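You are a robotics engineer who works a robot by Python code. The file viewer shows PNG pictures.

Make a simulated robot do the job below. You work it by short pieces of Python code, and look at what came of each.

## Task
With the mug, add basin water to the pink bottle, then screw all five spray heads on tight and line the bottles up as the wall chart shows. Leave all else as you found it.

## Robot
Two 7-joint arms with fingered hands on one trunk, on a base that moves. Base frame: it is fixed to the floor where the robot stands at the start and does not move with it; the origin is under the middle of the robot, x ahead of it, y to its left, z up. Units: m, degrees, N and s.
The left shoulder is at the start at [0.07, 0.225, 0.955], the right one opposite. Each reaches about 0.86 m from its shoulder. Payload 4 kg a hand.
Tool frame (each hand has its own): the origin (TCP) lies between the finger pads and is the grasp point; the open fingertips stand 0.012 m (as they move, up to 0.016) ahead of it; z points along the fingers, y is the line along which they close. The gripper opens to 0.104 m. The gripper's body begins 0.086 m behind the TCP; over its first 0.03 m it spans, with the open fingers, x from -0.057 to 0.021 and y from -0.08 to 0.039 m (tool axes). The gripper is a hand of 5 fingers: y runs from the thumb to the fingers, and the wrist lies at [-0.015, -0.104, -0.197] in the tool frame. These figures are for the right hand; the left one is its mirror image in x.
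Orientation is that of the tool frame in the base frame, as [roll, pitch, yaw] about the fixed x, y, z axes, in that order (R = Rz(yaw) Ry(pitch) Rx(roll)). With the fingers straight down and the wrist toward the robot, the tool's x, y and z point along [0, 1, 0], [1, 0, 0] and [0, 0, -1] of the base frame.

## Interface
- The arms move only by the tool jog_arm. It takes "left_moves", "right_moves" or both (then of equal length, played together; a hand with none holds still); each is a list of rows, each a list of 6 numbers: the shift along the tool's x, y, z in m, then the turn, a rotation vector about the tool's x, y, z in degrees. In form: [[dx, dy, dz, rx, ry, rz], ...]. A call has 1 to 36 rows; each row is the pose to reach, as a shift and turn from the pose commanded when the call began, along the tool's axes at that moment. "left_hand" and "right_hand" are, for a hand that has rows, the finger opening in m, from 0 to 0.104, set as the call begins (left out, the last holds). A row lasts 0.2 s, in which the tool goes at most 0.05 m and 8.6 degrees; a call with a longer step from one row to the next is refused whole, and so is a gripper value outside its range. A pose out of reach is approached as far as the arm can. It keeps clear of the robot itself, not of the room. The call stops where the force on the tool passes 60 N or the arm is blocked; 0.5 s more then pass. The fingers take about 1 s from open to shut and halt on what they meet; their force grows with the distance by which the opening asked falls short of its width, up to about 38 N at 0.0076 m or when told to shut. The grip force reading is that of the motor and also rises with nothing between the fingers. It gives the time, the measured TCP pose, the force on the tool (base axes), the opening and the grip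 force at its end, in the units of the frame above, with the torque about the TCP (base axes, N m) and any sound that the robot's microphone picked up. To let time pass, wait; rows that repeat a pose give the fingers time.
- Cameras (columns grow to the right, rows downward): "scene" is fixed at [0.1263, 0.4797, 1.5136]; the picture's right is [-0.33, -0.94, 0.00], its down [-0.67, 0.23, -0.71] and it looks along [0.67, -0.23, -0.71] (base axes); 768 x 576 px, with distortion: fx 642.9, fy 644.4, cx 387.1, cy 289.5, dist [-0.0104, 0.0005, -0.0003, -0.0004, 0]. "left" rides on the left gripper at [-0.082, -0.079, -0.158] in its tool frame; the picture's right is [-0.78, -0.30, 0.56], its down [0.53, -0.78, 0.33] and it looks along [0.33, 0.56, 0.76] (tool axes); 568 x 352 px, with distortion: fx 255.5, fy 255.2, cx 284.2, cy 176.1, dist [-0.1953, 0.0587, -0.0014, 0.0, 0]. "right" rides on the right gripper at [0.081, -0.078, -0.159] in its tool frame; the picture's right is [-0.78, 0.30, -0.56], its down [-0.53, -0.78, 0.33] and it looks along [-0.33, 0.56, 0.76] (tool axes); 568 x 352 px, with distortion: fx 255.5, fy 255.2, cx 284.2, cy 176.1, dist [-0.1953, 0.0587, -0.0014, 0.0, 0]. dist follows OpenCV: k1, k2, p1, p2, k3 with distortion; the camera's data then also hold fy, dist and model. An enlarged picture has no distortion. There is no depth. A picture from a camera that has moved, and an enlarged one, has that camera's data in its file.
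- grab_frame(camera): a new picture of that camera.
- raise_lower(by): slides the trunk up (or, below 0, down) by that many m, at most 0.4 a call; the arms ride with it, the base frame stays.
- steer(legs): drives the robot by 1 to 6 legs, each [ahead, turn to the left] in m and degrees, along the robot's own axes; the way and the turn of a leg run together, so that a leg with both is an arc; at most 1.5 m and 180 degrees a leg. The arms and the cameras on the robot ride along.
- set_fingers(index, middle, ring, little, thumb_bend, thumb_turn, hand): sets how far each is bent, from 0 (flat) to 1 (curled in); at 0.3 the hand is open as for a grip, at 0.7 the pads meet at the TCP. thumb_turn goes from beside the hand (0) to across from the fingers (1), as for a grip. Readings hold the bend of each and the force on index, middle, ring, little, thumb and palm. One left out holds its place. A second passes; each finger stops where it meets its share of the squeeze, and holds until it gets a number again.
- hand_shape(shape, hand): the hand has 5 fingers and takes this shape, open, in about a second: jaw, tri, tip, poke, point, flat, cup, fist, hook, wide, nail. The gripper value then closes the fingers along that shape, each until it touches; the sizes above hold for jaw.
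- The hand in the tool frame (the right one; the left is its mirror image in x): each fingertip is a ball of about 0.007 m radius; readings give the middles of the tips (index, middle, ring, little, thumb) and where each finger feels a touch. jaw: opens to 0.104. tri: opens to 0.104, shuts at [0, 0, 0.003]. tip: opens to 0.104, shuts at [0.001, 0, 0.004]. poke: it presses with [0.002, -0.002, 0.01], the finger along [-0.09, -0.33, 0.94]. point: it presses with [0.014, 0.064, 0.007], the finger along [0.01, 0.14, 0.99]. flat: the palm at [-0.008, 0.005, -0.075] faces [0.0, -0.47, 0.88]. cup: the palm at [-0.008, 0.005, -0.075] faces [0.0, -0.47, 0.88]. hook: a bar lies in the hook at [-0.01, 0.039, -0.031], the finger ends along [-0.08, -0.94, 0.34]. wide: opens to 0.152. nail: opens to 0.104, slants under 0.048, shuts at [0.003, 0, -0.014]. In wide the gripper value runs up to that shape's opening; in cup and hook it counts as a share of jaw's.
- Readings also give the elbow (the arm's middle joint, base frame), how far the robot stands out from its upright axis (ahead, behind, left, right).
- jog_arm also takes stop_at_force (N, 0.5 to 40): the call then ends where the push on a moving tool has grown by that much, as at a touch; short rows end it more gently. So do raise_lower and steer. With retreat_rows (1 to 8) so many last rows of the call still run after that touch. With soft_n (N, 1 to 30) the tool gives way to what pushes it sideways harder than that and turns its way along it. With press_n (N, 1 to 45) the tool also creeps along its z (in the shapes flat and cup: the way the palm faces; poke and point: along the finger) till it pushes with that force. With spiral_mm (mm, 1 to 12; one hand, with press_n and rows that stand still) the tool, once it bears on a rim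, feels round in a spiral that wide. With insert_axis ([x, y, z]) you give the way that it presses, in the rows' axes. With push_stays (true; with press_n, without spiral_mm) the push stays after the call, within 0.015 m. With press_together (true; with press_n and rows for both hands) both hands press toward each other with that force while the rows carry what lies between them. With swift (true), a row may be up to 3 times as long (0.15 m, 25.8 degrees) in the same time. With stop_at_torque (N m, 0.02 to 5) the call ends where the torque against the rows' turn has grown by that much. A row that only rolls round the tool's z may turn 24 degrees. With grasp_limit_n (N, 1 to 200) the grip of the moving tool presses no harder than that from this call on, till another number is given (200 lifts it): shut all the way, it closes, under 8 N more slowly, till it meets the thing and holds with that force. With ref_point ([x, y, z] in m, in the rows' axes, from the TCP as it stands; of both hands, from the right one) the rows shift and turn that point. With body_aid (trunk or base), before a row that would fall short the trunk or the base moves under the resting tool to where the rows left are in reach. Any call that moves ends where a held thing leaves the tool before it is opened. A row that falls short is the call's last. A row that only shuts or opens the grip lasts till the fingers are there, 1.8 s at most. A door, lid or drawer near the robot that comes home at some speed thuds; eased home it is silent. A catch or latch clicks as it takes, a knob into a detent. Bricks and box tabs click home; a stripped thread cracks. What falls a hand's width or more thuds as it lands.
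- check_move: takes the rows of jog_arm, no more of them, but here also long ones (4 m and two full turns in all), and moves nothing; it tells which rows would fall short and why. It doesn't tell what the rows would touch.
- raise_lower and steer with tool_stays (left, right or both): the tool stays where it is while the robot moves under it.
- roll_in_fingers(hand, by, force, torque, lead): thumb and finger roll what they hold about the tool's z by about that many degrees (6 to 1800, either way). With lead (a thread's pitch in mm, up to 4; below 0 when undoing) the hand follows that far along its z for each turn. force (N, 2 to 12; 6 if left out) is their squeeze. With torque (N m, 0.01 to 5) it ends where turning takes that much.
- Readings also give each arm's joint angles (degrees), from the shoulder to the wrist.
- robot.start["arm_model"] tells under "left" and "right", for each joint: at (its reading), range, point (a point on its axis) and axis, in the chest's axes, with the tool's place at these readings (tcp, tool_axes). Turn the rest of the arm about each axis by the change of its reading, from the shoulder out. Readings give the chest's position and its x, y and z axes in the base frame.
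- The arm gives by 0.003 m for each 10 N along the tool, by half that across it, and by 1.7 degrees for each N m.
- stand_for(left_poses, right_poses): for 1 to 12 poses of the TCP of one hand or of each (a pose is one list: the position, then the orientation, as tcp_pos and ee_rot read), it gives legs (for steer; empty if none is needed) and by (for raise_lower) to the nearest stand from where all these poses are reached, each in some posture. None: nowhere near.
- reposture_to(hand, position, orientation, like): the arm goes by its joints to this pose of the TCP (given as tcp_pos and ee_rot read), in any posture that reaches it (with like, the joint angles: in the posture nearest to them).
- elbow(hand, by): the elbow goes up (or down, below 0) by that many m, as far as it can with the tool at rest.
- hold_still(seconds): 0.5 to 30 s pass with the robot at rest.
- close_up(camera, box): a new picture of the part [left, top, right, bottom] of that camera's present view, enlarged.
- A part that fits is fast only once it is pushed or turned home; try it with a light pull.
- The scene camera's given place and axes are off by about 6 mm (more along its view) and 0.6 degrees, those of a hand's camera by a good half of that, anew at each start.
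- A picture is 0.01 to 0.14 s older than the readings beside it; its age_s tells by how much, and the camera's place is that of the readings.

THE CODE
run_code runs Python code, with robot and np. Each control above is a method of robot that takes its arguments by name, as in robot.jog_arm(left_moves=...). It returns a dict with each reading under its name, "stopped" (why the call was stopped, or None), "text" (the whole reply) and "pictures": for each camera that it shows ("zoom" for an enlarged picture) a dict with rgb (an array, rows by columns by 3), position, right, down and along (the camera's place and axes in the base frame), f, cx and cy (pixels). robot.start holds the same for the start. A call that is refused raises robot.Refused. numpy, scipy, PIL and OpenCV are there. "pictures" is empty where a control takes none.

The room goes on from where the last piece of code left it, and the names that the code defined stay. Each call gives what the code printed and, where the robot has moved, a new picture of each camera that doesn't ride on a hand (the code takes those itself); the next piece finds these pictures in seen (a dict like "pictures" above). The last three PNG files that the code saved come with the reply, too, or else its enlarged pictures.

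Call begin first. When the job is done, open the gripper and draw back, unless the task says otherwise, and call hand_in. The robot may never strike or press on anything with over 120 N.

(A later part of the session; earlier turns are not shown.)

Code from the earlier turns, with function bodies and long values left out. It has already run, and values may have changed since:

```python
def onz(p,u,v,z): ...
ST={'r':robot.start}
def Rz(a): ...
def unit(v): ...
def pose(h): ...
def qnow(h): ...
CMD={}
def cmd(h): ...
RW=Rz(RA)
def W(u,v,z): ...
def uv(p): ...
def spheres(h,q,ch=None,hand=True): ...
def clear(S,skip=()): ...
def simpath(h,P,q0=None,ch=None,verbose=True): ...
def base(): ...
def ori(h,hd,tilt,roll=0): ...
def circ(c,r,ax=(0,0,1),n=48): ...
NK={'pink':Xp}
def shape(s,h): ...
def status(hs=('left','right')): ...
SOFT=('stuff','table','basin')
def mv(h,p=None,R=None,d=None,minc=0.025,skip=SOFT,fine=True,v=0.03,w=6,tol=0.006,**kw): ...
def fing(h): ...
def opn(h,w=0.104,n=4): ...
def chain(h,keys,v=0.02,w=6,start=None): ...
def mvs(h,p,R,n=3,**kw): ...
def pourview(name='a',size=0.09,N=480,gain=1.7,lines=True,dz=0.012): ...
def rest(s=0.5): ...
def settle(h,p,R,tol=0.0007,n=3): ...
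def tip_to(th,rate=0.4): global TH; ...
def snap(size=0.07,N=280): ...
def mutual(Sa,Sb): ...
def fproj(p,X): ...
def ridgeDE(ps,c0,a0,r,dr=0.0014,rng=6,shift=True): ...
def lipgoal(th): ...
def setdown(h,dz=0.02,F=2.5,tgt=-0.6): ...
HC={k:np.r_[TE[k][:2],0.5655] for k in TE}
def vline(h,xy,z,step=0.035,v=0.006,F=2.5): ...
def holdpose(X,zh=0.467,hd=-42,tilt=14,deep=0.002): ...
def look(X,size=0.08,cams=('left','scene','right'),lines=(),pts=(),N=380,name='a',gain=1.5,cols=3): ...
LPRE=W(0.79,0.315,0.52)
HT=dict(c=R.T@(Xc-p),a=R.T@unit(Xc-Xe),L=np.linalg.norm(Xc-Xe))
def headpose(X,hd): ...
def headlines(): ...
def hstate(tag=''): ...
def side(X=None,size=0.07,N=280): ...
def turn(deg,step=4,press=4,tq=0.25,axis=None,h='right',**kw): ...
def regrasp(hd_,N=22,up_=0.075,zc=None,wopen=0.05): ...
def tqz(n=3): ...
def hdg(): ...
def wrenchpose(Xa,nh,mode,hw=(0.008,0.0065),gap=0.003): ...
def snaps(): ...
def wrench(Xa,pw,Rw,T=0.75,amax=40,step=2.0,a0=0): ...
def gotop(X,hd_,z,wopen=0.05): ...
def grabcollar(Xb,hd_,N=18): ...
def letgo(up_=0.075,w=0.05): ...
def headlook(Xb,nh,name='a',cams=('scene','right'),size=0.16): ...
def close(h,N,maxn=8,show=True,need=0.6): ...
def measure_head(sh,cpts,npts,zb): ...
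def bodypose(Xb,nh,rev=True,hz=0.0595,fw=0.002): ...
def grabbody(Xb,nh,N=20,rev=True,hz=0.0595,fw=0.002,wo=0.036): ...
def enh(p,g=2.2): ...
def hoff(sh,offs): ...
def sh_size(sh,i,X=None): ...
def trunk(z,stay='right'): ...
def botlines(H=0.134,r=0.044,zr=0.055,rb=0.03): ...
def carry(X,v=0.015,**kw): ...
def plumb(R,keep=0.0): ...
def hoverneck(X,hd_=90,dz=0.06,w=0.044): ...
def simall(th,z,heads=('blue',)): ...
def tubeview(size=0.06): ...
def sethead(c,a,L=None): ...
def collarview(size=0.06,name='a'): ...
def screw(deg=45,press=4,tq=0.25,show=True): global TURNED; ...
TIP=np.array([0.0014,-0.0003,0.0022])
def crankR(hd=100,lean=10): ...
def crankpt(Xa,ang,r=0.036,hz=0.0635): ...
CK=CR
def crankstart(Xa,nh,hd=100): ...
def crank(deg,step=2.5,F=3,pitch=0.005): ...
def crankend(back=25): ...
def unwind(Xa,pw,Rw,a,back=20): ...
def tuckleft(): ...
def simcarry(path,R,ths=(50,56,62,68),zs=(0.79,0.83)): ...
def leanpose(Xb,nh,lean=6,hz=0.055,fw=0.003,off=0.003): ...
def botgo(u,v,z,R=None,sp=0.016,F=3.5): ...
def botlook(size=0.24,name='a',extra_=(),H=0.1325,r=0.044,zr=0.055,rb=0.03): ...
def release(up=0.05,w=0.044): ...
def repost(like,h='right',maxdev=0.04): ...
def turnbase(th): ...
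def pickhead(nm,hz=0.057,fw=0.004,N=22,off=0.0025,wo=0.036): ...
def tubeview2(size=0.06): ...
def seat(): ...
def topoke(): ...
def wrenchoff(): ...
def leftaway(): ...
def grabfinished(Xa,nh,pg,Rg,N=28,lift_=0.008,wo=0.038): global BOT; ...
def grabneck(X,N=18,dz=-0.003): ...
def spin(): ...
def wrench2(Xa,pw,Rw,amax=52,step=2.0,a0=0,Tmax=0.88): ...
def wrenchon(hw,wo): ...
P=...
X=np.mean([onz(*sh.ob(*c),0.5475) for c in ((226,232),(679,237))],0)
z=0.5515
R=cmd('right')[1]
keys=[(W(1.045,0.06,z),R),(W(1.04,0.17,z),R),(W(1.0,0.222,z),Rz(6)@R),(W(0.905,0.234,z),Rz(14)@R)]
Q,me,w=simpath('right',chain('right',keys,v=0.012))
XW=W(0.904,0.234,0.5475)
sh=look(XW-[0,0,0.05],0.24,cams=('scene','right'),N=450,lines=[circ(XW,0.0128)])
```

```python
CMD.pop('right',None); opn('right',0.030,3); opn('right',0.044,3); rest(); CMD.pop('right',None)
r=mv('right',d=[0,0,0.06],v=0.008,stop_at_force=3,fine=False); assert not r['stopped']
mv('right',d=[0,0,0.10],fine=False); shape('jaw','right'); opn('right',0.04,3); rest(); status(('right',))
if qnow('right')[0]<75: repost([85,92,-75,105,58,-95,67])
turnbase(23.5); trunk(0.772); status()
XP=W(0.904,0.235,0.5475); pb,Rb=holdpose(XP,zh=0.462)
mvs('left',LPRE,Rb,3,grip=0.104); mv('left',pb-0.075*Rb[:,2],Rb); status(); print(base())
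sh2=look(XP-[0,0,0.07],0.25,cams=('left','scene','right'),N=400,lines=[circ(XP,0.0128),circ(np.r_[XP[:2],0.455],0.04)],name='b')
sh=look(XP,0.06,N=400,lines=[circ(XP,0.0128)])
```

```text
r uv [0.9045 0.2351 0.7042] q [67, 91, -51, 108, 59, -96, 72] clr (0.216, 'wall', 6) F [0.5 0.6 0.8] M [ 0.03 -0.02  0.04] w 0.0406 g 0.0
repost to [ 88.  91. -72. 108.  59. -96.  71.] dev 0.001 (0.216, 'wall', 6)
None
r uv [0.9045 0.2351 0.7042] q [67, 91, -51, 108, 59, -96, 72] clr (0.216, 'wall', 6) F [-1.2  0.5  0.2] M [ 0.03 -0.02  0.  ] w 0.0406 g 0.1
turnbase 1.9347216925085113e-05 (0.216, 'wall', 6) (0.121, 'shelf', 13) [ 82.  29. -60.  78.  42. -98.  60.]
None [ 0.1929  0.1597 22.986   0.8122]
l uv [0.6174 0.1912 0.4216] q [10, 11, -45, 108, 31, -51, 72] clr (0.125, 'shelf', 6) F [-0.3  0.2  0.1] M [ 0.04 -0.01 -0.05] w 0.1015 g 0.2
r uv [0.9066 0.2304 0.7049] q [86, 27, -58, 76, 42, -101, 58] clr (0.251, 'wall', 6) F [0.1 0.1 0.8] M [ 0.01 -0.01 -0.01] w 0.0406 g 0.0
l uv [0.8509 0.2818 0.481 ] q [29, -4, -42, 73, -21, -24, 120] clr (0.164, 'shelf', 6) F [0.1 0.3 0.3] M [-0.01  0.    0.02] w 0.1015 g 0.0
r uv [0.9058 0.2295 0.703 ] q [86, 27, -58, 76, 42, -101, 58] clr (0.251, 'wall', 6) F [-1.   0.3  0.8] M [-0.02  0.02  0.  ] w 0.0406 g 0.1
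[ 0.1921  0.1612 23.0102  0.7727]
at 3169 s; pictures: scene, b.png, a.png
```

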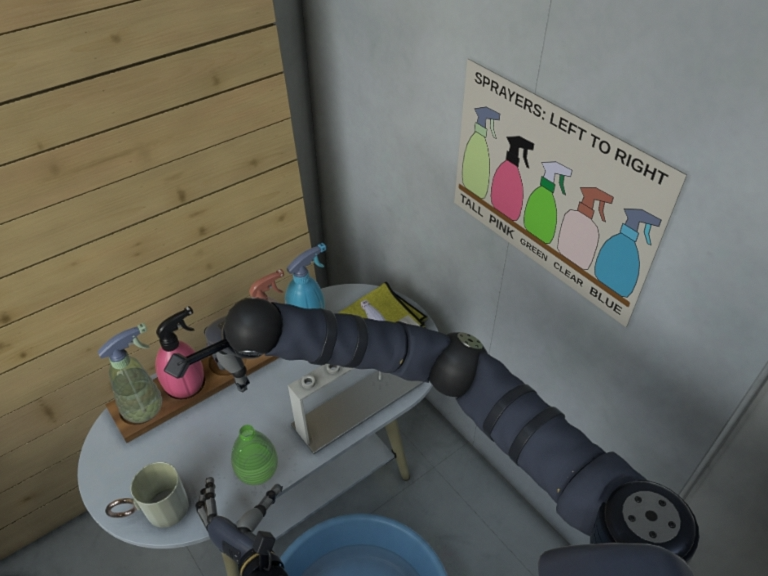

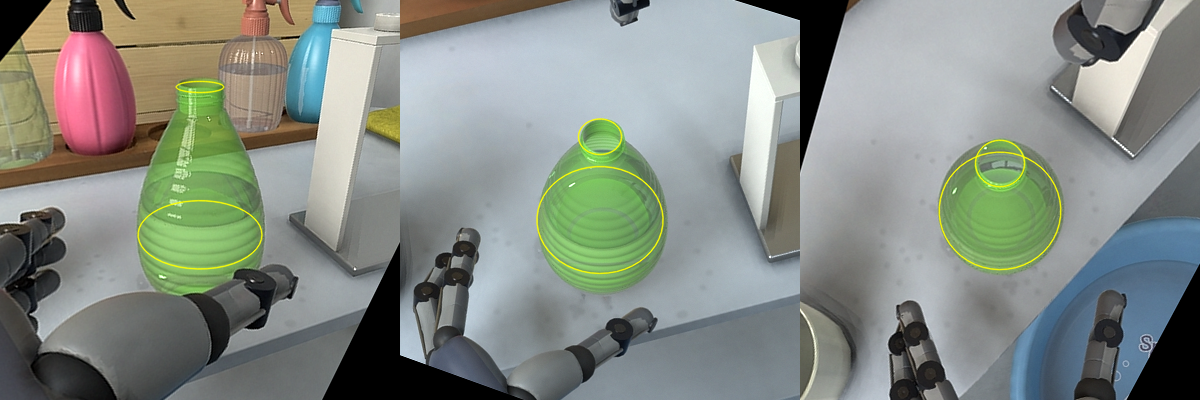

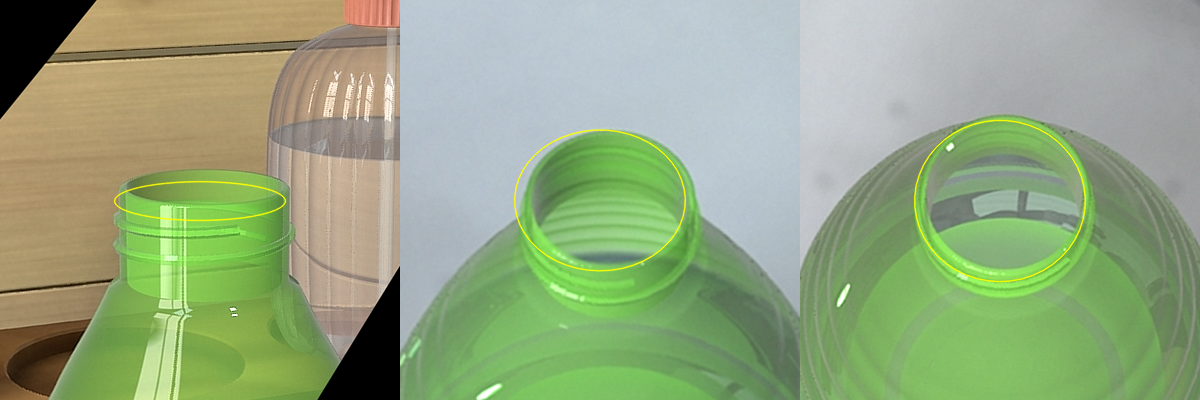

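```python
nk=sh.tri((204,188),(610,200),(1005,196))
XP=W(0.9045,0.2338,0.548); pb,Rb=holdpose(XP,zh=0.460,deep=0.004); pb=pb-0.001*Rb[:,1]
r=mv('left',pb,Rb,v=0.006,stop_at_force=2.0,fine=False); assert not r['stopped']
settle('left',pb,Rb,tol=0.001,n=2); status(('left',))
close('left',24); rest(); status(('left',))
Xb=np.r_[HC['green'][:2],0.567]; p,R=bodypose(Xb,0)
P=chain('right',[(p+[0,0,0.06],R),(p,R),(np.r_[p[:2],0.77],R),(np.r_[XP[:2],0.77],Rz(10)@R),(np.r_[XP[:2],0.6],Rz(10)@R)]); Q,me,w=simpath('right',P); print([clear(spheres('right',q),SOFT)[0] for q in Q[::4]]); print(Q[::4].round())
```

```text
tri uv [0.903  0.2343 0.5492] err mm [0.4 0.8 0.4]
l uv [0.907  0.2315 0.4594] q [48, -10, -68, 47, -44, -25, 171] clr (0.172, 'shelf', 6) F [-0.2  0.1 -0.7] M [ 0.02  0.   -0.02] w 0.1015 g 0.1
l w 0.0687 g 23.8 ff [13.1, 7.0, 4.1, 0.1, 24.7, 0.1] bend [0.44, 0.41, 0.42, 0.48, 0.45, 0.99] touch [[-0.0051, 0.0372, 0.001], [0.0109, 0.0395, 0.0029], [0.0273, 0.0399, 0.0017], None, [0.0002, -0.0396, -0.0049]] F [-0.5 -1.5  0.7]
l uv [0.908  0.2304 0.4596] q [48, -10, -68, 47, -44, -25, 171] clr (0.173, 'shelf', 6) F [-0.5 -1.4  0.3] M [0.03 0.01 0.01] w 0.0693 g 24.3
sim right err 0.0002 clear (0.017, 'stuff', 16, 66) margin 6 q [ 75.  30. -49.  56.  87. -84. -61.]
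[0.24, 0.182, 0.118, 0.079, 0.071, 0.077, 0.064, 0.075, 0.097, 0.111, 0.132, 0.169, 0.216, 0.258, 0.259, 0.247, 0.235]
[[  85.   29.  -57.   77.   43. -100.   55.]
 [  82.   39.  -54.   84.   51.  -93.   40.]
 [  78.   50.  -49.   86.   65.  -84.   13.]
 [  75.   58.  -44.   80.   83.  -82.  -21.]
 [  75.   60.  -41.   67.   94.  -91.  -51.]
 [  79.   58.  -41.   56.   96. -100.  -70.]
 [  69.   61.  -41.   59.   99.  -93.  -73.]
 [  78.   59.  -41.   56.   96.  -99.  -71.]
 [  90.   54.  -43.   49.   92. -107.  -70.]
 [  93.   52.  -43.   47.   91. -108.  -68.]
 [  92.   48.  -44.   51.   92. -106.  -63.]
 [  92.   41.  -45.   52.   91. -103.  -60.]
 [  93.   33.  -46.   48.   90. -100.  -58.]
 [  95.   25.  -48.   42.   88.  -98.  -59.]
 [  93.   24.  -48.   43.   88.  -96.  -59.]
 [  85.   27.  -48.   51.   88.  -90.  -58.]
 [  77.   29.  -48.   55.   87.  -85.  -60.]]
at 3183 s; pictures: scene
```

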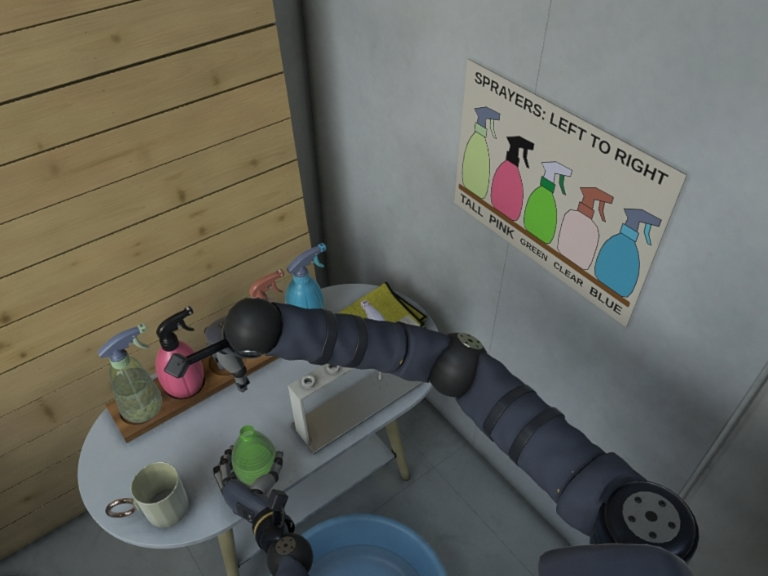

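```python
mvs('right',p+[0,0,0.06],R,4,grip=0.038); settle('right',p+[0,0,0.06],R); status(('right',)); fing('left')
sh=headlook(Xb,0,cams=('scene','right'))
```

```text
r uv [ 0.9113 -0.0625  0.6867] q [78, 58, -41, 56, 96, -100, -70] clr (0.077, 'wall', 6) F [-0.  -0.4  0.2] M [-0.01 -0.04  0.03] w 0.0389 g 0.0
l w 0.0696 g 24.1 ff [13.4, 7.5, 4.9, 0.1, 23.5, 0.0] bend [0.44, 0.41, 0.42, 0.48, 0.44, 0.99] touch [[-0.0052, 0.0386, 0.0008], [0.01, 0.0398, 0.0027], [0.0268, 0.0404, 0.0007], None, [0.0009, -0.038, -0.0063]] F [1.  0.2 2.5]
at 3194 s; pictures: scene, a.png
```

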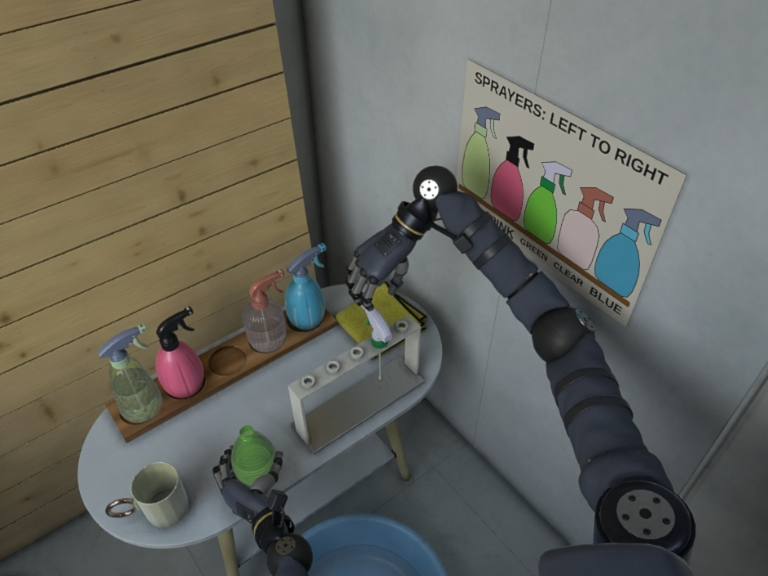

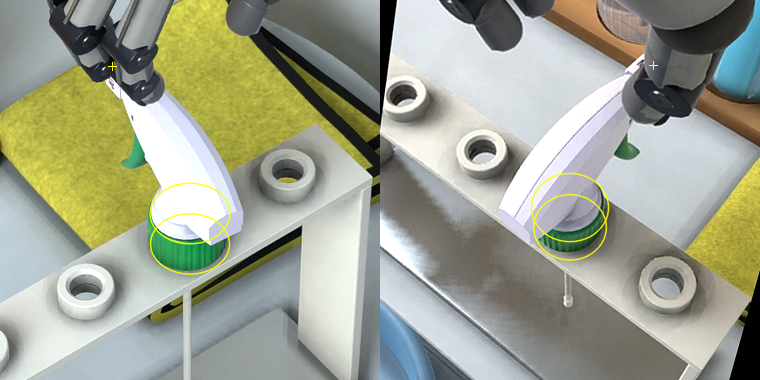

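```python
Xb=pickhead('green',hz=0.056,fw=0.004,off=0.0015,wo=0.042)
p,R=pose('right'); ok=vline('right',p,p[2]+0.02); print(ok); fing('right'); HT['L']=0.117; status(('right',))
s1,s2=tubeview2()
```

```text
r w 0.0416 g 0.0 ff [0.0, 0.0, 0.0, 0.0, 0.1, 0.0] bend [0.54, 0.54, 0.53, 0.54, 0.53, 1.0] touch None F [-0.6  0.4  0.7]
r w 0.0113 g 21.7 ff [12.5, 5.2, 2.4, 0.0, 20.2, 0.0] bend [0.65, 0.67, 0.7, 0.7, 0.62, 1.0] touch [[0.0066, 0.0087, 0.0038], [-0.0103, 0.0057, 0.0042], [-0.0268, 0.0022, 0.0001], None, [0.0009, -0.0112, 0.0013]] F [-0.4  0.5 -0.7]
[ 0.9133 -0.0624  0.6219] [0.1041 0.0293 0.06  ]
True
r w 0.0106 g 21.4 ff [11.6, 5.5, 3.7, 0.1, 20.5, 0.0] bend [0.66, 0.67, 0.69, 0.7, 0.63, 1.0] touch [[0.0073, 0.0079, 0.004], [-0.0101, 0.006, 0.0042], [-0.0267, 0.0038, -0.0001], None, [-0.0015, -0.0112, 0.0021]] F [ 0.1 -0.1  0. ]
r uv [ 0.9138 -0.0618  0.6439] q [71, 59, -39, 58, 97, -96, -72] clr (0.07, 'wall', 6) F [ 0.1 -0.1  0. ] M [-0.02 -0.02  0.  ] w 0.0106 g 21.4
collar [ 0.9112 -0.0614  0.589 ] tube end [ 0.9116 -0.061   0.472 ]
at 3211 s; pictures: scene, a.png, b.png
```

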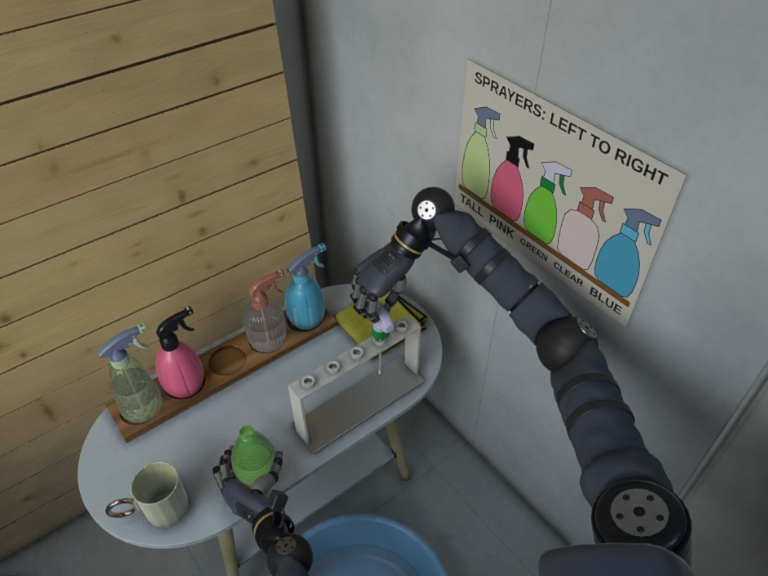

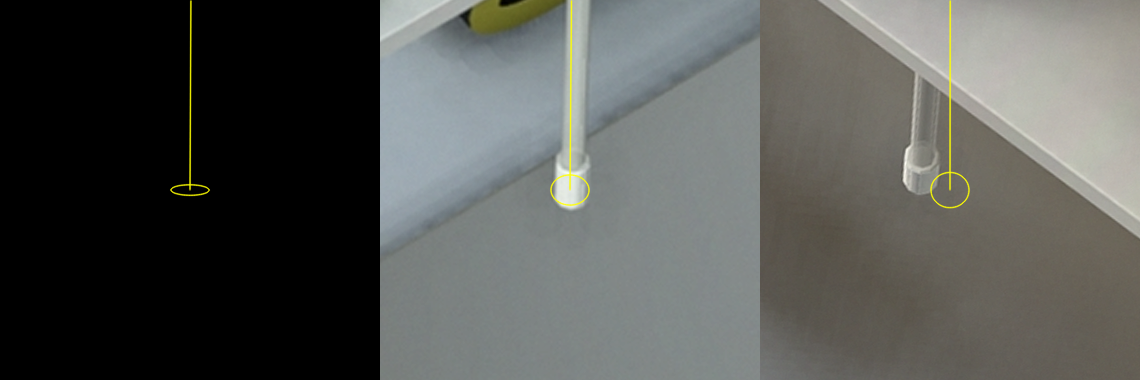

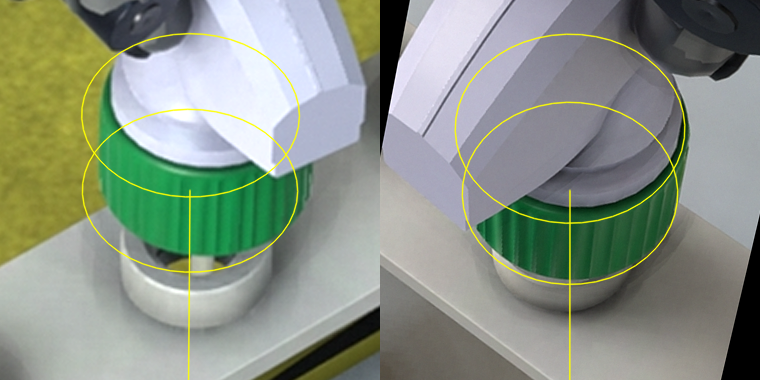

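```python
te=s1.tri((571,197),(920,181)); cb=s2.tri((206,174),(578,186)); print(uv(unit(cb-te)),np.linalg.norm(cb-te))
sethead(cb,cb-te,0.117)
hole=W(0.9085,-0.0618,0); ph,Rh=headpose(np.r_[hole[:2],cb[2]+0.002],180); mv('right',ph,Rh,v=0.003,w=2,stop_at_force=2.5)
ok=vline('right',ph,0.768); print(ok); assert ok; fing('right'); status(('right',))
p,R=pose('right'); tend=p+R@(HT['c']-HT['a']*HT['L']); print(uv(tend))
sh=look(tend,0.1,cams=('scene','right'),N=420,lines=[circ(tend,0.003)])
```

```text
tri uv [ 0.9078 -0.0581  0.4768] err mm [0.5 0.5]
tri uv [ 0.9103 -0.0637  0.5925] err mm [0.4 0.4]
[ 0.0216 -0.0484  0.9986] 0.11589366245462639
True
r w 0.0103 g 21.9 ff [11.0, 5.4, 4.9, 0.1, 20.9, 0.0] bend [0.66, 0.67, 0.7, 0.7, 0.62, 1.0] touch [[0.0055, 0.0084, 0.0039], [-0.0098, 0.0053, 0.0038], [-0.0262, 0.0031, 0.0], None, [0.0, -0.0125, 0.002]] F [ 0.1  0.6 -0.3]
r uv [ 0.9107 -0.0564  0.7685] q [92, 53, -42, 50, 88, -108, -68] clr (0.104, 'wall', 6) F [ 0.1  0.6 -0.3] M [-0.   -0.01 -0.03] w 0.0103 g 21.9
[ 0.9081 -0.0607  0.6002]
at 3232 s; pictures: scene, a.png
```

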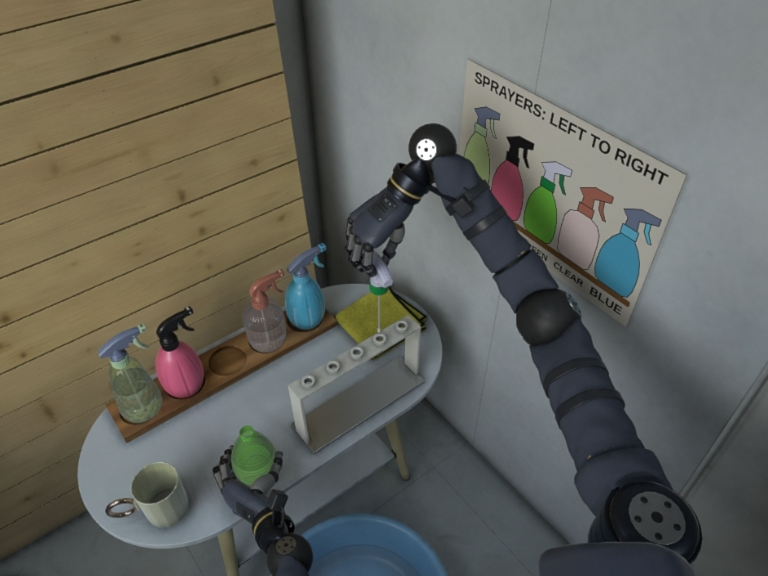

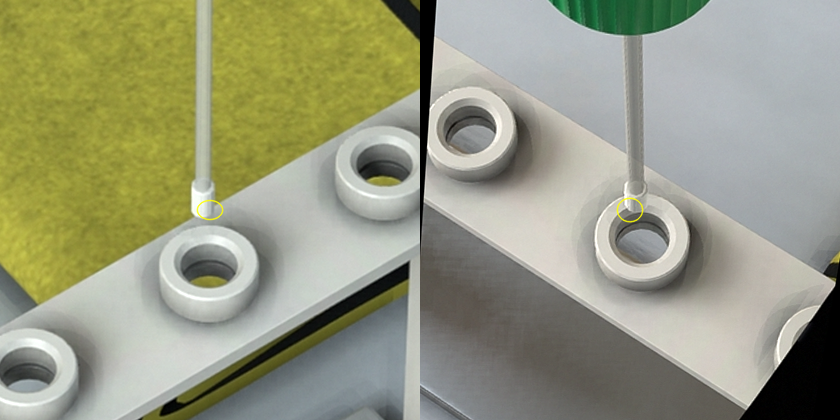

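```python
ph,Rh=headpose(np.r_[XP[:2],0.717],190); mvs('right',ph,Rh,3,v=0.02)
ph,Rh=headpose(np.r_[XP[:2],XP[2]+HT['L']+0.014],190); r=mv('right',ph,Rh,v=0.006,stop_at_force=2.5); status(('right',)); fing('left')
s1,s2=tubeview()
```

```text
r uv [0.9082 0.2373 0.7299] q [91, 24, -49, 46, 85, -94, -58] clr (0.258, 'wall', 1) F [-0.3  0.2 -0.9] M [0.04 0.01 0.01] w 0.0108 g 22.1
l w 0.0673 g 24.0 ff [12.9, 7.7, 4.1, 0.1, 24.4, 0.0] bend [0.44, 0.41, 0.41, 0.48, 0.46, 0.99] touch [[-0.0057, 0.0379, 0.001], [0.0096, 0.0399, 0.0019], [0.0276, 0.0392, 0.0016], None, [0.0009, -0.039, -0.0059]] F [ 0.1 -0.7  0.1]
collar [0.9067 0.2327 0.6786] tube end [0.907  0.233  0.5616]
at 3249 s; pictures: scene, a.png, b.png
```

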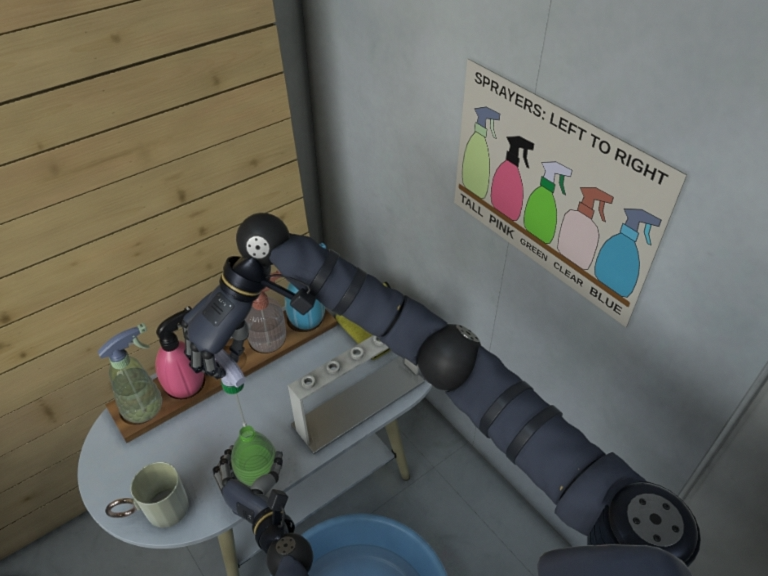

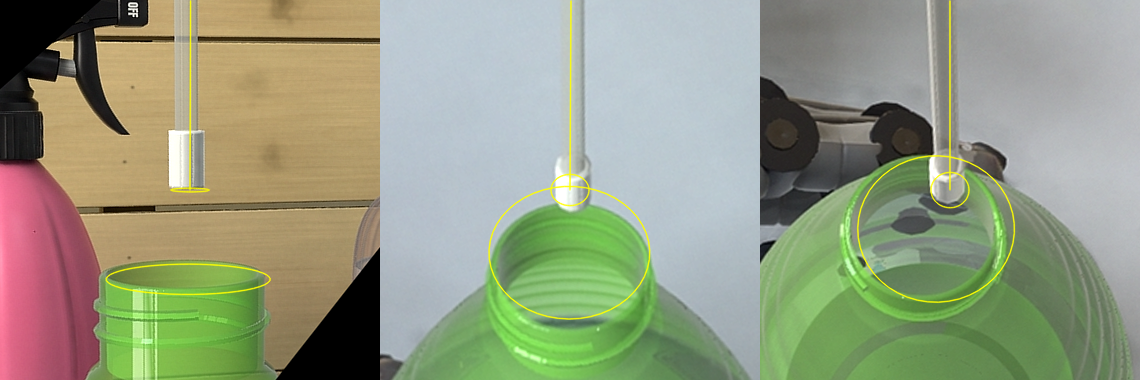

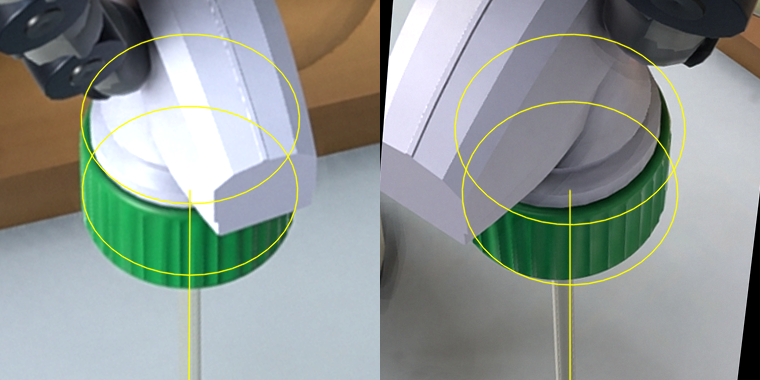

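```python
te=s1.tri((186,186),(572,198),(946,190)); nk=s1.tri((182,277),(571,268),(922,228)); cb=s2.tri((187,204),(558,186)); print(uv(unit(cb-te)),np.linalg.norm(cb-te))
sethead(cb,cb-te,np.linalg.norm(cb-te)); XP=nk.copy()
ph,Rh=headpose(np.r_[XP[:2],XP[2]+HT['L']+0.006],190); r=mv('right',ph,Rh,v=0.004,stop_at_force=2.5)
ph,Rh=headpose(np.r_[XP[:2],XP[2]+0.008],190)
ok=vline('right',ph,ph[2],F=2.0); settle('right',ph,Rh,tol=0.0007,n=2); print(ok); hstate()
sh=collarview()
```

```text
tri uv [0.9059 0.2333 0.562 ] err mm [0.5 0.8 0.5]
tri uv [0.9021 0.2349 0.5484] err mm [0.3 1.  0.7]
tri uv [0.9051 0.2341 0.6784] err mm [0.9 0.9]
[-0.0065  0.0063  1.    ] 0.11638934186295176
True
 collar [0.902  0.2349 0.556 ] hd -169.9 FR [ 0.3 -0.4  0. ] MR [-0.04 -0.03 -0.01] FL [0.1 0.  0.1] ML [ 0.11 -0.04 -0.04] w 0.0105 0.0664 q [76, 28, -49, 56, 84, -84, -60]
at 3272 s; pictures: scene, a.png
```

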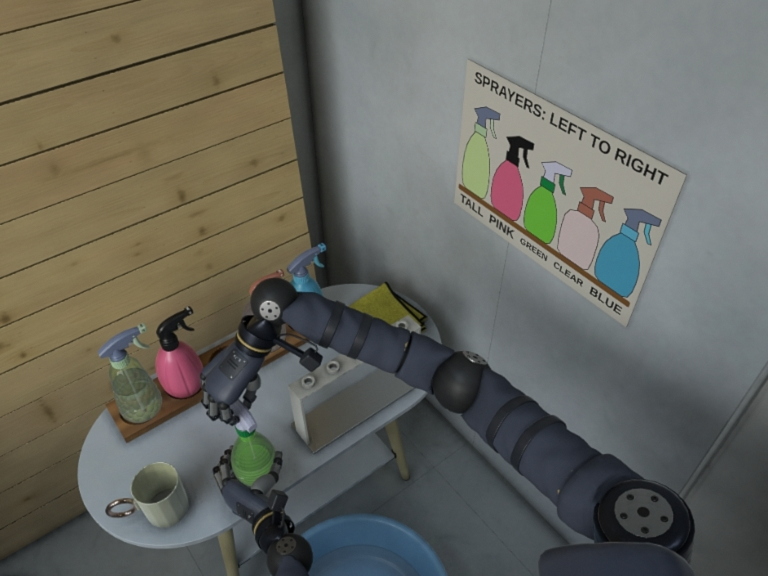

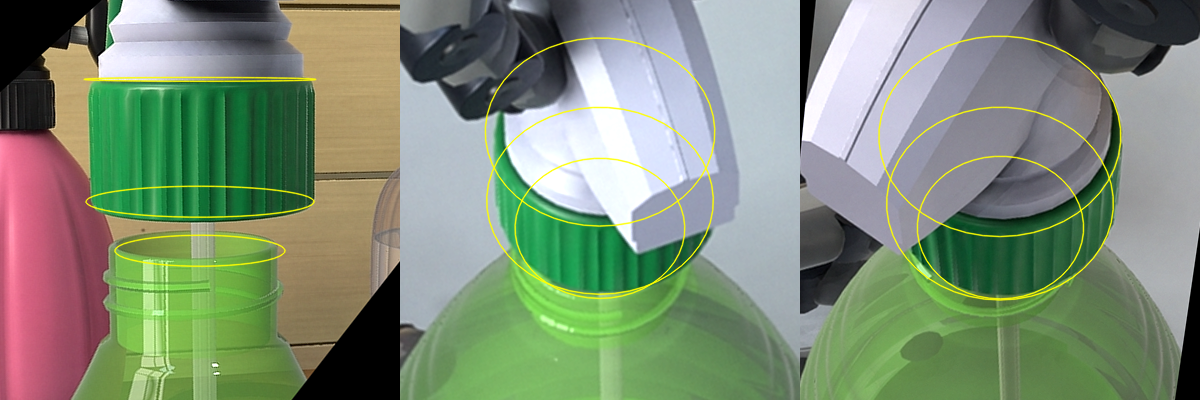

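```python
nk=sh.tri((194,249),(600,234)); cb=sh.tri((202,206),(606,199)); d=nk-cb; print(uv(d))
p,R=pose('right'); HT['c']=R.T@(cb-p)
mv('right',p+np.r_[d[:2]*0.8,-0.002],cmd('right')[1],v=0.003); hstate()
seat(); sh=collarview(0.07)
```

```text
tri uv [0.9008 0.2356 0.5487] err mm [0.4 0.4]
tri uv [0.9026 0.2341 0.5549] err mm [0.3 0.3]
[-0.0018  0.0015 -0.0062]
 collar [0.9012 0.2368 0.5541] hd -169.9 FR [ 0.  -0.  -0.4] MR [0. 0. 0.] FL [-0.1  0.3  0.6] ML [ 0.08 -0.06 -0.05] w 0.0106 0.0663 q [76, 28, -48, 57, 84, -84, -59]
>> stopped in row 5 (right hand): the force on the tool changed by as much as was asked; the commanded pose now lies on the row's line, as far along as the tool got
stopped: stopped in row 5 (right hand): the force on the tool changed by as muc
touch collar [0.9022 0.2376 0.5495] hd -169.9 FR [ 0.1  0.1 -0.4] MR [ 0.01 -0.03 -0.04] FL [ 0.1 -0.2  0.2] ML [ 0.04 -0.06 -0.02] w 0.0105 0.0663 q [75, 28, -48, 56, 84, -84, -60]
None ['the right tool went since the first touch: [-0.0009, 0.0032, 0.0006]']
spiral collar [0.9026 0.2407 0.5398] hd -169.9 FR [-0.3 -1.7 -0.9] MR [-0.08  0.06  0.02] FL [0.4 2.7 0. ] ML [-0.03  0.02 -0.04] w 0.0106 0.0644 q [74, 27, -47, 56, 82, -83, -60]
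r w 0.0106 g 21.8 ff [10.5, 4.4, 4.6, 0.0, 20.6, 0.0] bend [0.66, 0.67, 0.7, 0.7, 0.63, 1.0] touch [[0.0061, 0.0078, 0.0044], [-0.0096, 0.0063, 0.0038], [-0.0262, 0.0029, -0.0018], None, [-0.0007, -0.0121, 0.0026]] F [-0.6 -2.  -1.1]
at 3301 s; pictures: scene, a.png
```

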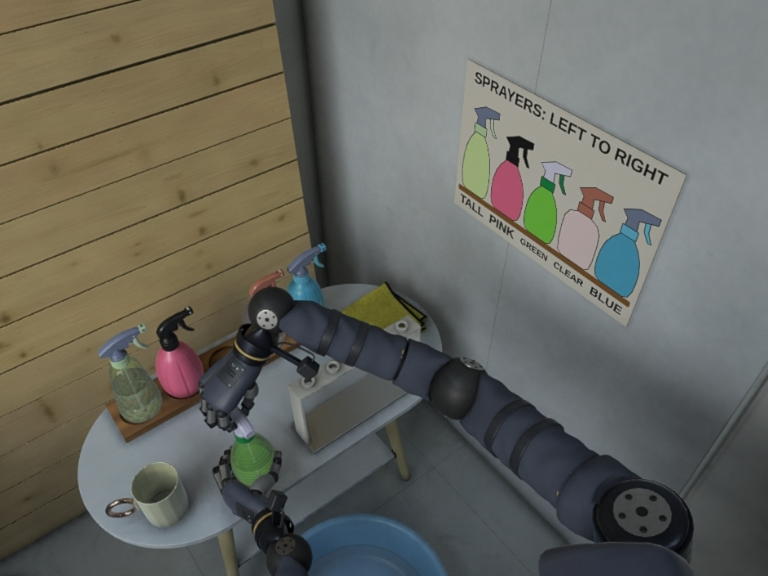

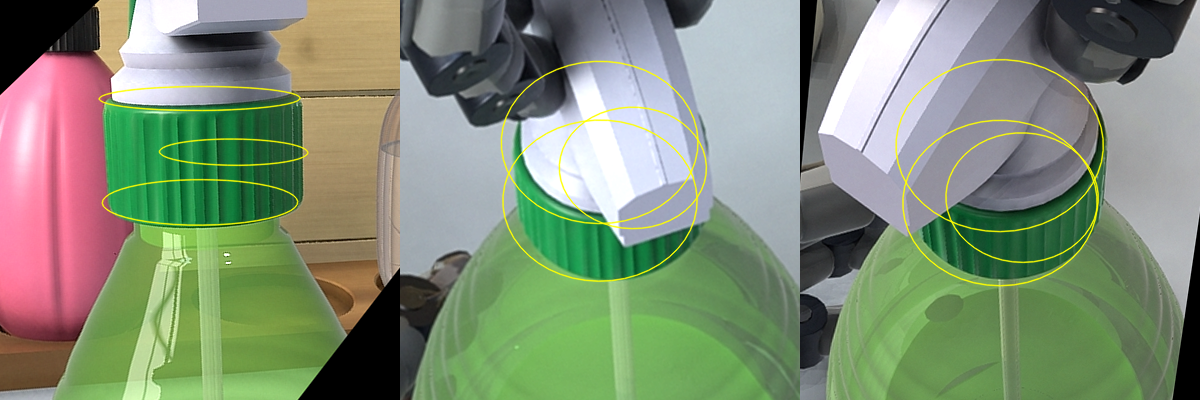

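```python
CMD.pop('right',None); mv('right',d=W(-0.0005,-0.0035,0),v=0.002,fine=False,tol=0.01); rest(1); hstate(); fing('left')
sh=collarview(0.07)
```

```text
collar [0.9013 0.2368 0.5396] hd -169.9 FR [-0.2 -0.6  0.2] MR [0.02 0.03 0.  ] FL [0.3 0.1 0.9] ML [0.02 0.04 0.  ] w 0.0105 0.0645 q [74, 28, -47, 56, 82, -83, -60]
l w 0.0645 g 24.3 ff [14.3, 8.9, 3.6, 2.3, 28.0, 0.0] bend [0.44, 0.42, 0.42, 0.49, 0.49, 0.99] touch [[-0.0065, 0.0365, 0.0009], [0.0093, 0.0407, 0.0022], [0.0274, 0.0405, 0.0001], [0.0408, 0.0328, -0.0121], [0.0002, -0.0395, -0.007]] F [0.6 0.  0.5]
at 3307 s; pictures: scene, a.png
```

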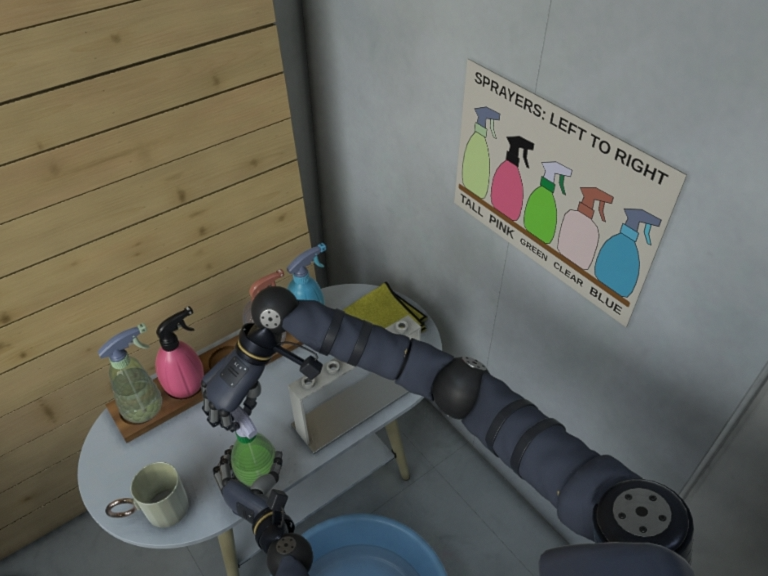

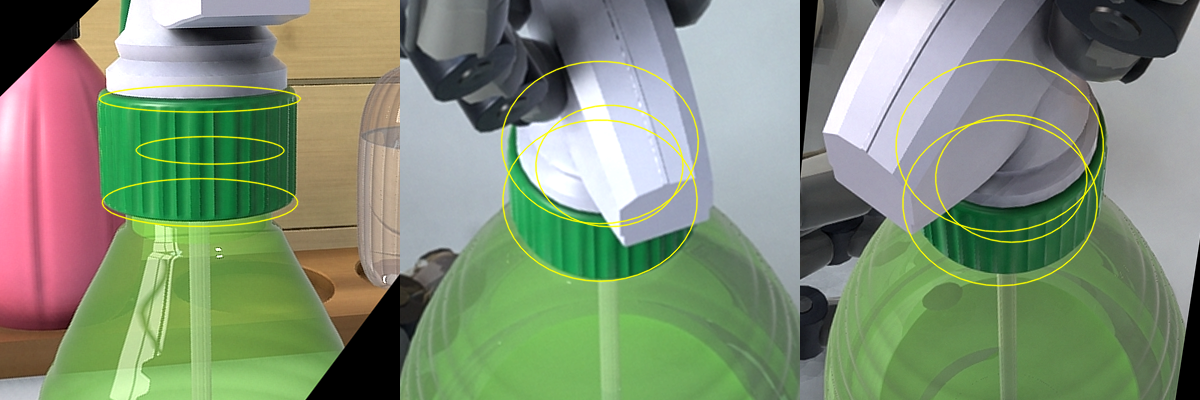

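```python
cb=sh.tri((198,198),(607,198),(1008,190))
p,R=pose('right'); HT['c']=R.T@(cb-p); XP=np.r_[cb[:2],nk[2]]; TURNED=0
for dg in (45,45,35):
    r=screw(dg)
    if r['stopped']: break
fing('right'); fing('left'); sh=collarview(0.07)
```

```text
tri uv [0.9025 0.2364 0.5398] err mm [0.5 1.5 1.2]
45 collar [0.9026 0.2346 0.5391] hd 145.0 FR [-0.9 -0.1  3.8] MR [ 0.    0.   -0.01] FL [ 1.3 -0.2  0.1] ML [ 0.05 -0.03 -0.07] w 0.0098 0.0644 q [70, 32, -50, 76, 56, -77, -2]
90 collar [0.9024 0.2367 0.5382] hd 99.9 FR [-1.8  0.2  3.6] MR [0.04 0.07 0.02] FL [2.4 0.3 0.3] ML [ 0.02  0.06 -0.02] w 0.011 0.0645 q [71, 24, -54, 75, 32, -95, 43]
125 collar [0.9042 0.2363 0.5384] hd 64.8 FR [-1.8  0.6  2.8] MR [0.   0.04 0.04] FL [ 2.  -1.2  0. ] ML [ 0.08  0.09 -0.04] w 0.011 0.0645 q [75, 14, -53, 60, 22, -110, 68]
r w 0.011 g 21.6 ff [11.6, 5.0, 3.8, 0.0, 21.7, 0.1] bend [0.66, 0.67, 0.7, 0.7, 0.63, 1.0] touch [[0.0056, 0.0084, 0.004], [-0.0099, 0.0054, 0.0044], [-0.0252, 0.0037, -0.0011], None, [-0.0008, -0.0128, 0.0015]] F [-2.4  0.7  3.4]
l w 0.0645 g 23.5 ff [15.5, 8.2, 3.4, 2.1, 26.5, 0.0] bend [0.44, 0.42, 0.42, 0.49, 0.49, 0.99] touch [[-0.0064, 0.0384, -0.0005], [0.0106, 0.0392, 0.0015], [0.0269, 0.0399, 0.0003], [0.0411, 0.0332, -0.0118], [-0.0002, -0.0394, -0.0063]] F [ 1.7 -1.7  0.3]
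at 3321 s; pictures: scene, a.png
```

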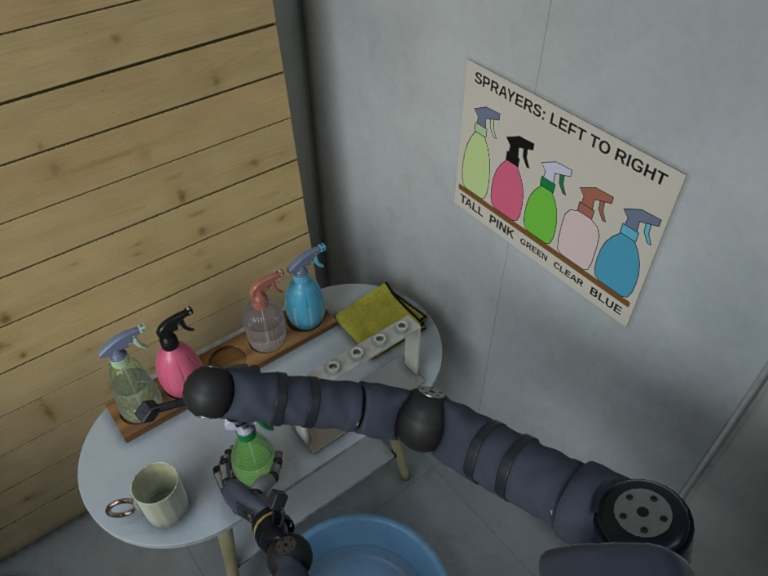

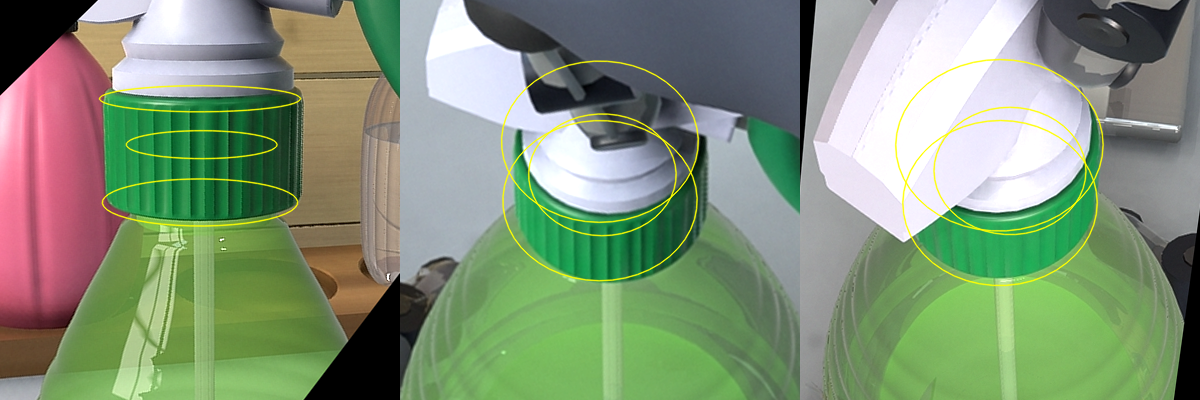

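```python
Xa,nh=topoke(); Xa=W(0.9035,0.2352,0.5375)
sh=headlook(Xa,nh-5,cams=('left','scene','right'),size=0.16)
```

```text
0.5384637944762778 -115.61613438043491
at 3336 s; pictures: scene, a.png
```

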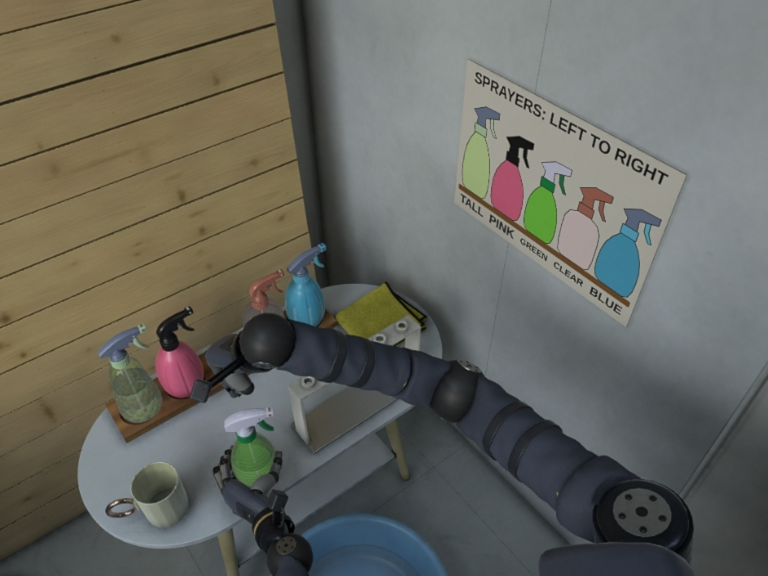

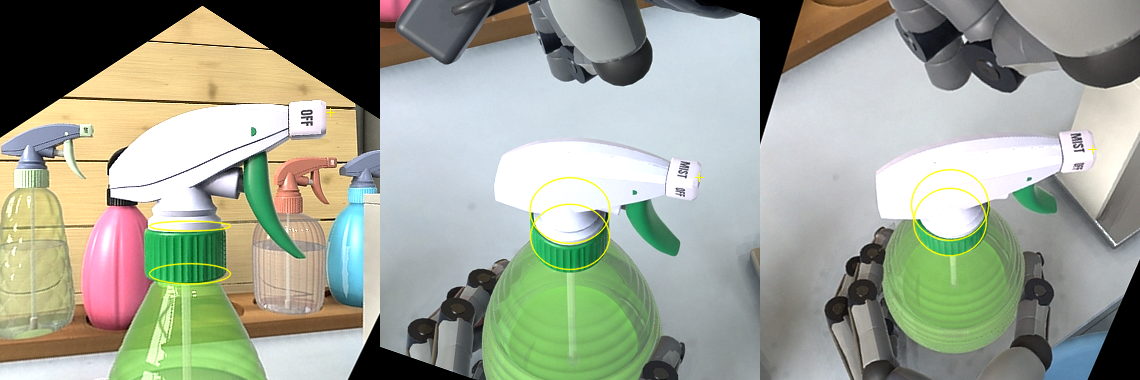

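```python
def crankpt(Xa,ang,r=0.0325,hz=0.061): return Xa+r*(RW@Rz(ang)[:,0])+[0,0,hz]
def crankstart(Xa,nh,hd=100,gap=62):
    R=crankR(hd); CK['R']=R; CK['a']=nh+gap; CK['X']=Xa.copy()
    p=crankpt(Xa,CK['a'])-R@TIP
    mv('right',p+[0,0,0.035],R); r=mv('right',p,R,v=0.005,stop_at_force=2,fine=False); assert not r['stopped']; rest()
Xa=W(0.903,0.2355,0.5370); nh=-121; crankstart(Xa,nh)
r=crank(90,F=2.5)
shb=headlook(CK['X'],CK['a']-30,cams=('left','scene','right'),size=0.16,name='b')
```

```text
went 91 finger at -150 r 0.0348 FR [ 0.8 -0.8  0.4] ff [1.0, 0.0, 0.1, 0.0, 0.1] ML [-0.   -0.1  -0.04] wl 0.064
at 3356 s; pictures: scene, b.png
```

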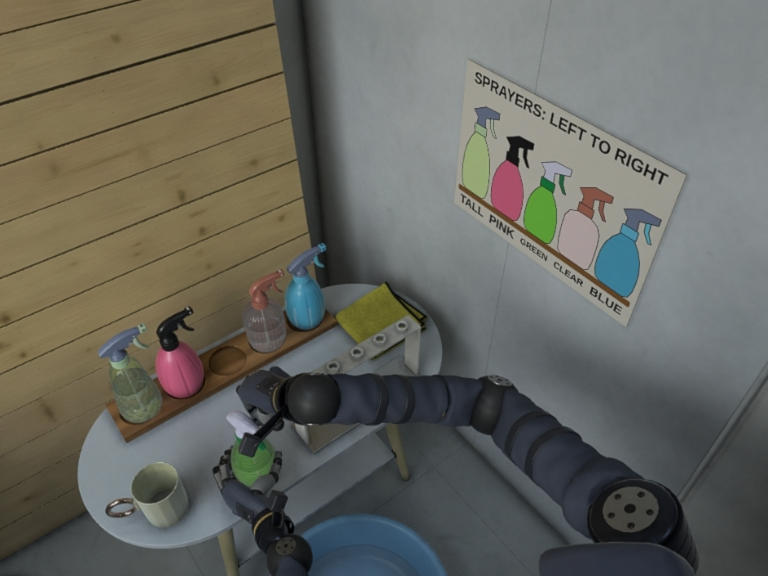

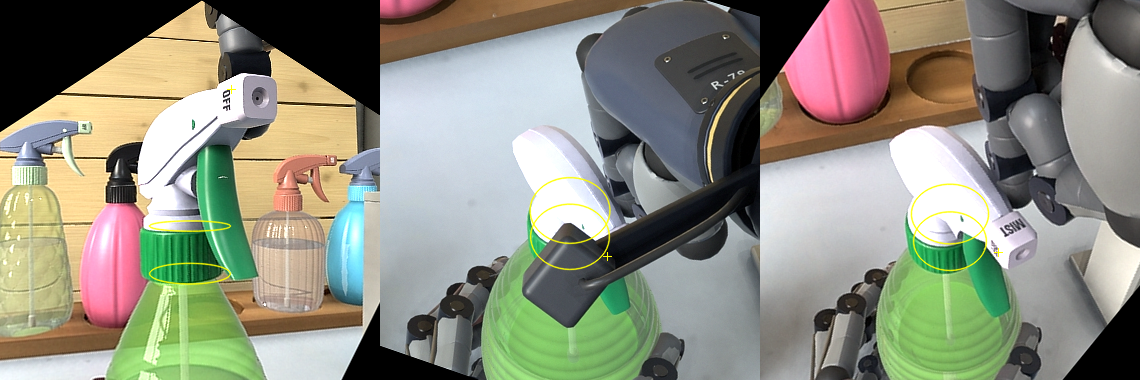

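```python
for i in range(2):
    r=crank(90,F=2.5)
    if r['stopped']: break
if not r['stopped']:
    for i in range(5):
        r=crank(30,step=2.0,F=2.5)
        if r['stopped'] or ST['r']['right_finger forces'][0]>2.2: break
nh=CK['a']-22; crankend(); fing('left')
sh=headlook(CK['X'],nh,cams=('left','scene','right'),size=0.16); print(uv(CK['X']),nh)
```

```text
went 89 finger at 122 r 0.0320 FR [-1.4 -0.2  0.3] ff [1.4, 0.0, 0.1, 0.0, 0.0] ML [ 0.02  0.09 -0.06] wl 0.0642 
went 89 finger at 32 r 0.0313 FR [-0.4  1.  -0.1] ff [0.8, 0.1, 0.1, 0.0, 0.0] ML [ 0.11 -0.02 -0.06] wl 0.0641 
went 30 finger at 3 r 0.0305 FR [-0.5  1.1 -0.5] ff [0.9, 0.1, 0.0, 0.0, 0.1] ML [ 0.17 -0.07 -0.01] wl 0.0641 
went 29 finger at -26 r 0.0323 FR [0.4 0.9 0. ] ff [0.9, 0.0, 0.1, 0.0, 0.0] ML [ 0.15 -0.12 -0.02] wl 0.0641 
went 25 finger at -51 r 0.0310 FR [1.5 1.7 0.1] ff [2.2, 0.1, 0.0, 0.1, 0.0] ML [ 0.25 -0.22 -0.09] wl 0.0641 stopped in row 15 (right hand): the force on the tool changed by as mu
l w 0.0641 g 24.4 ff [13.4, 8.8, 3.8, 2.7, 27.5, 0.0] bend [0.45, 0.42, 0.42, 0.49, 0.48, 0.99] touch [[-0.0052, 0.037, 0.0036], [0.0117, 0.039, 0.0022], [0.0268, 0.0387, 0.0004], [0.0412, 0.0318, -0.0113], [-0.0002, -0.0389, -0.0069]] F [ 0.6 -0.6 -1.6]
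[0.903  0.2355 0.5321] -432.9736405860503
at 3397 s; pictures: scene, a.png
```

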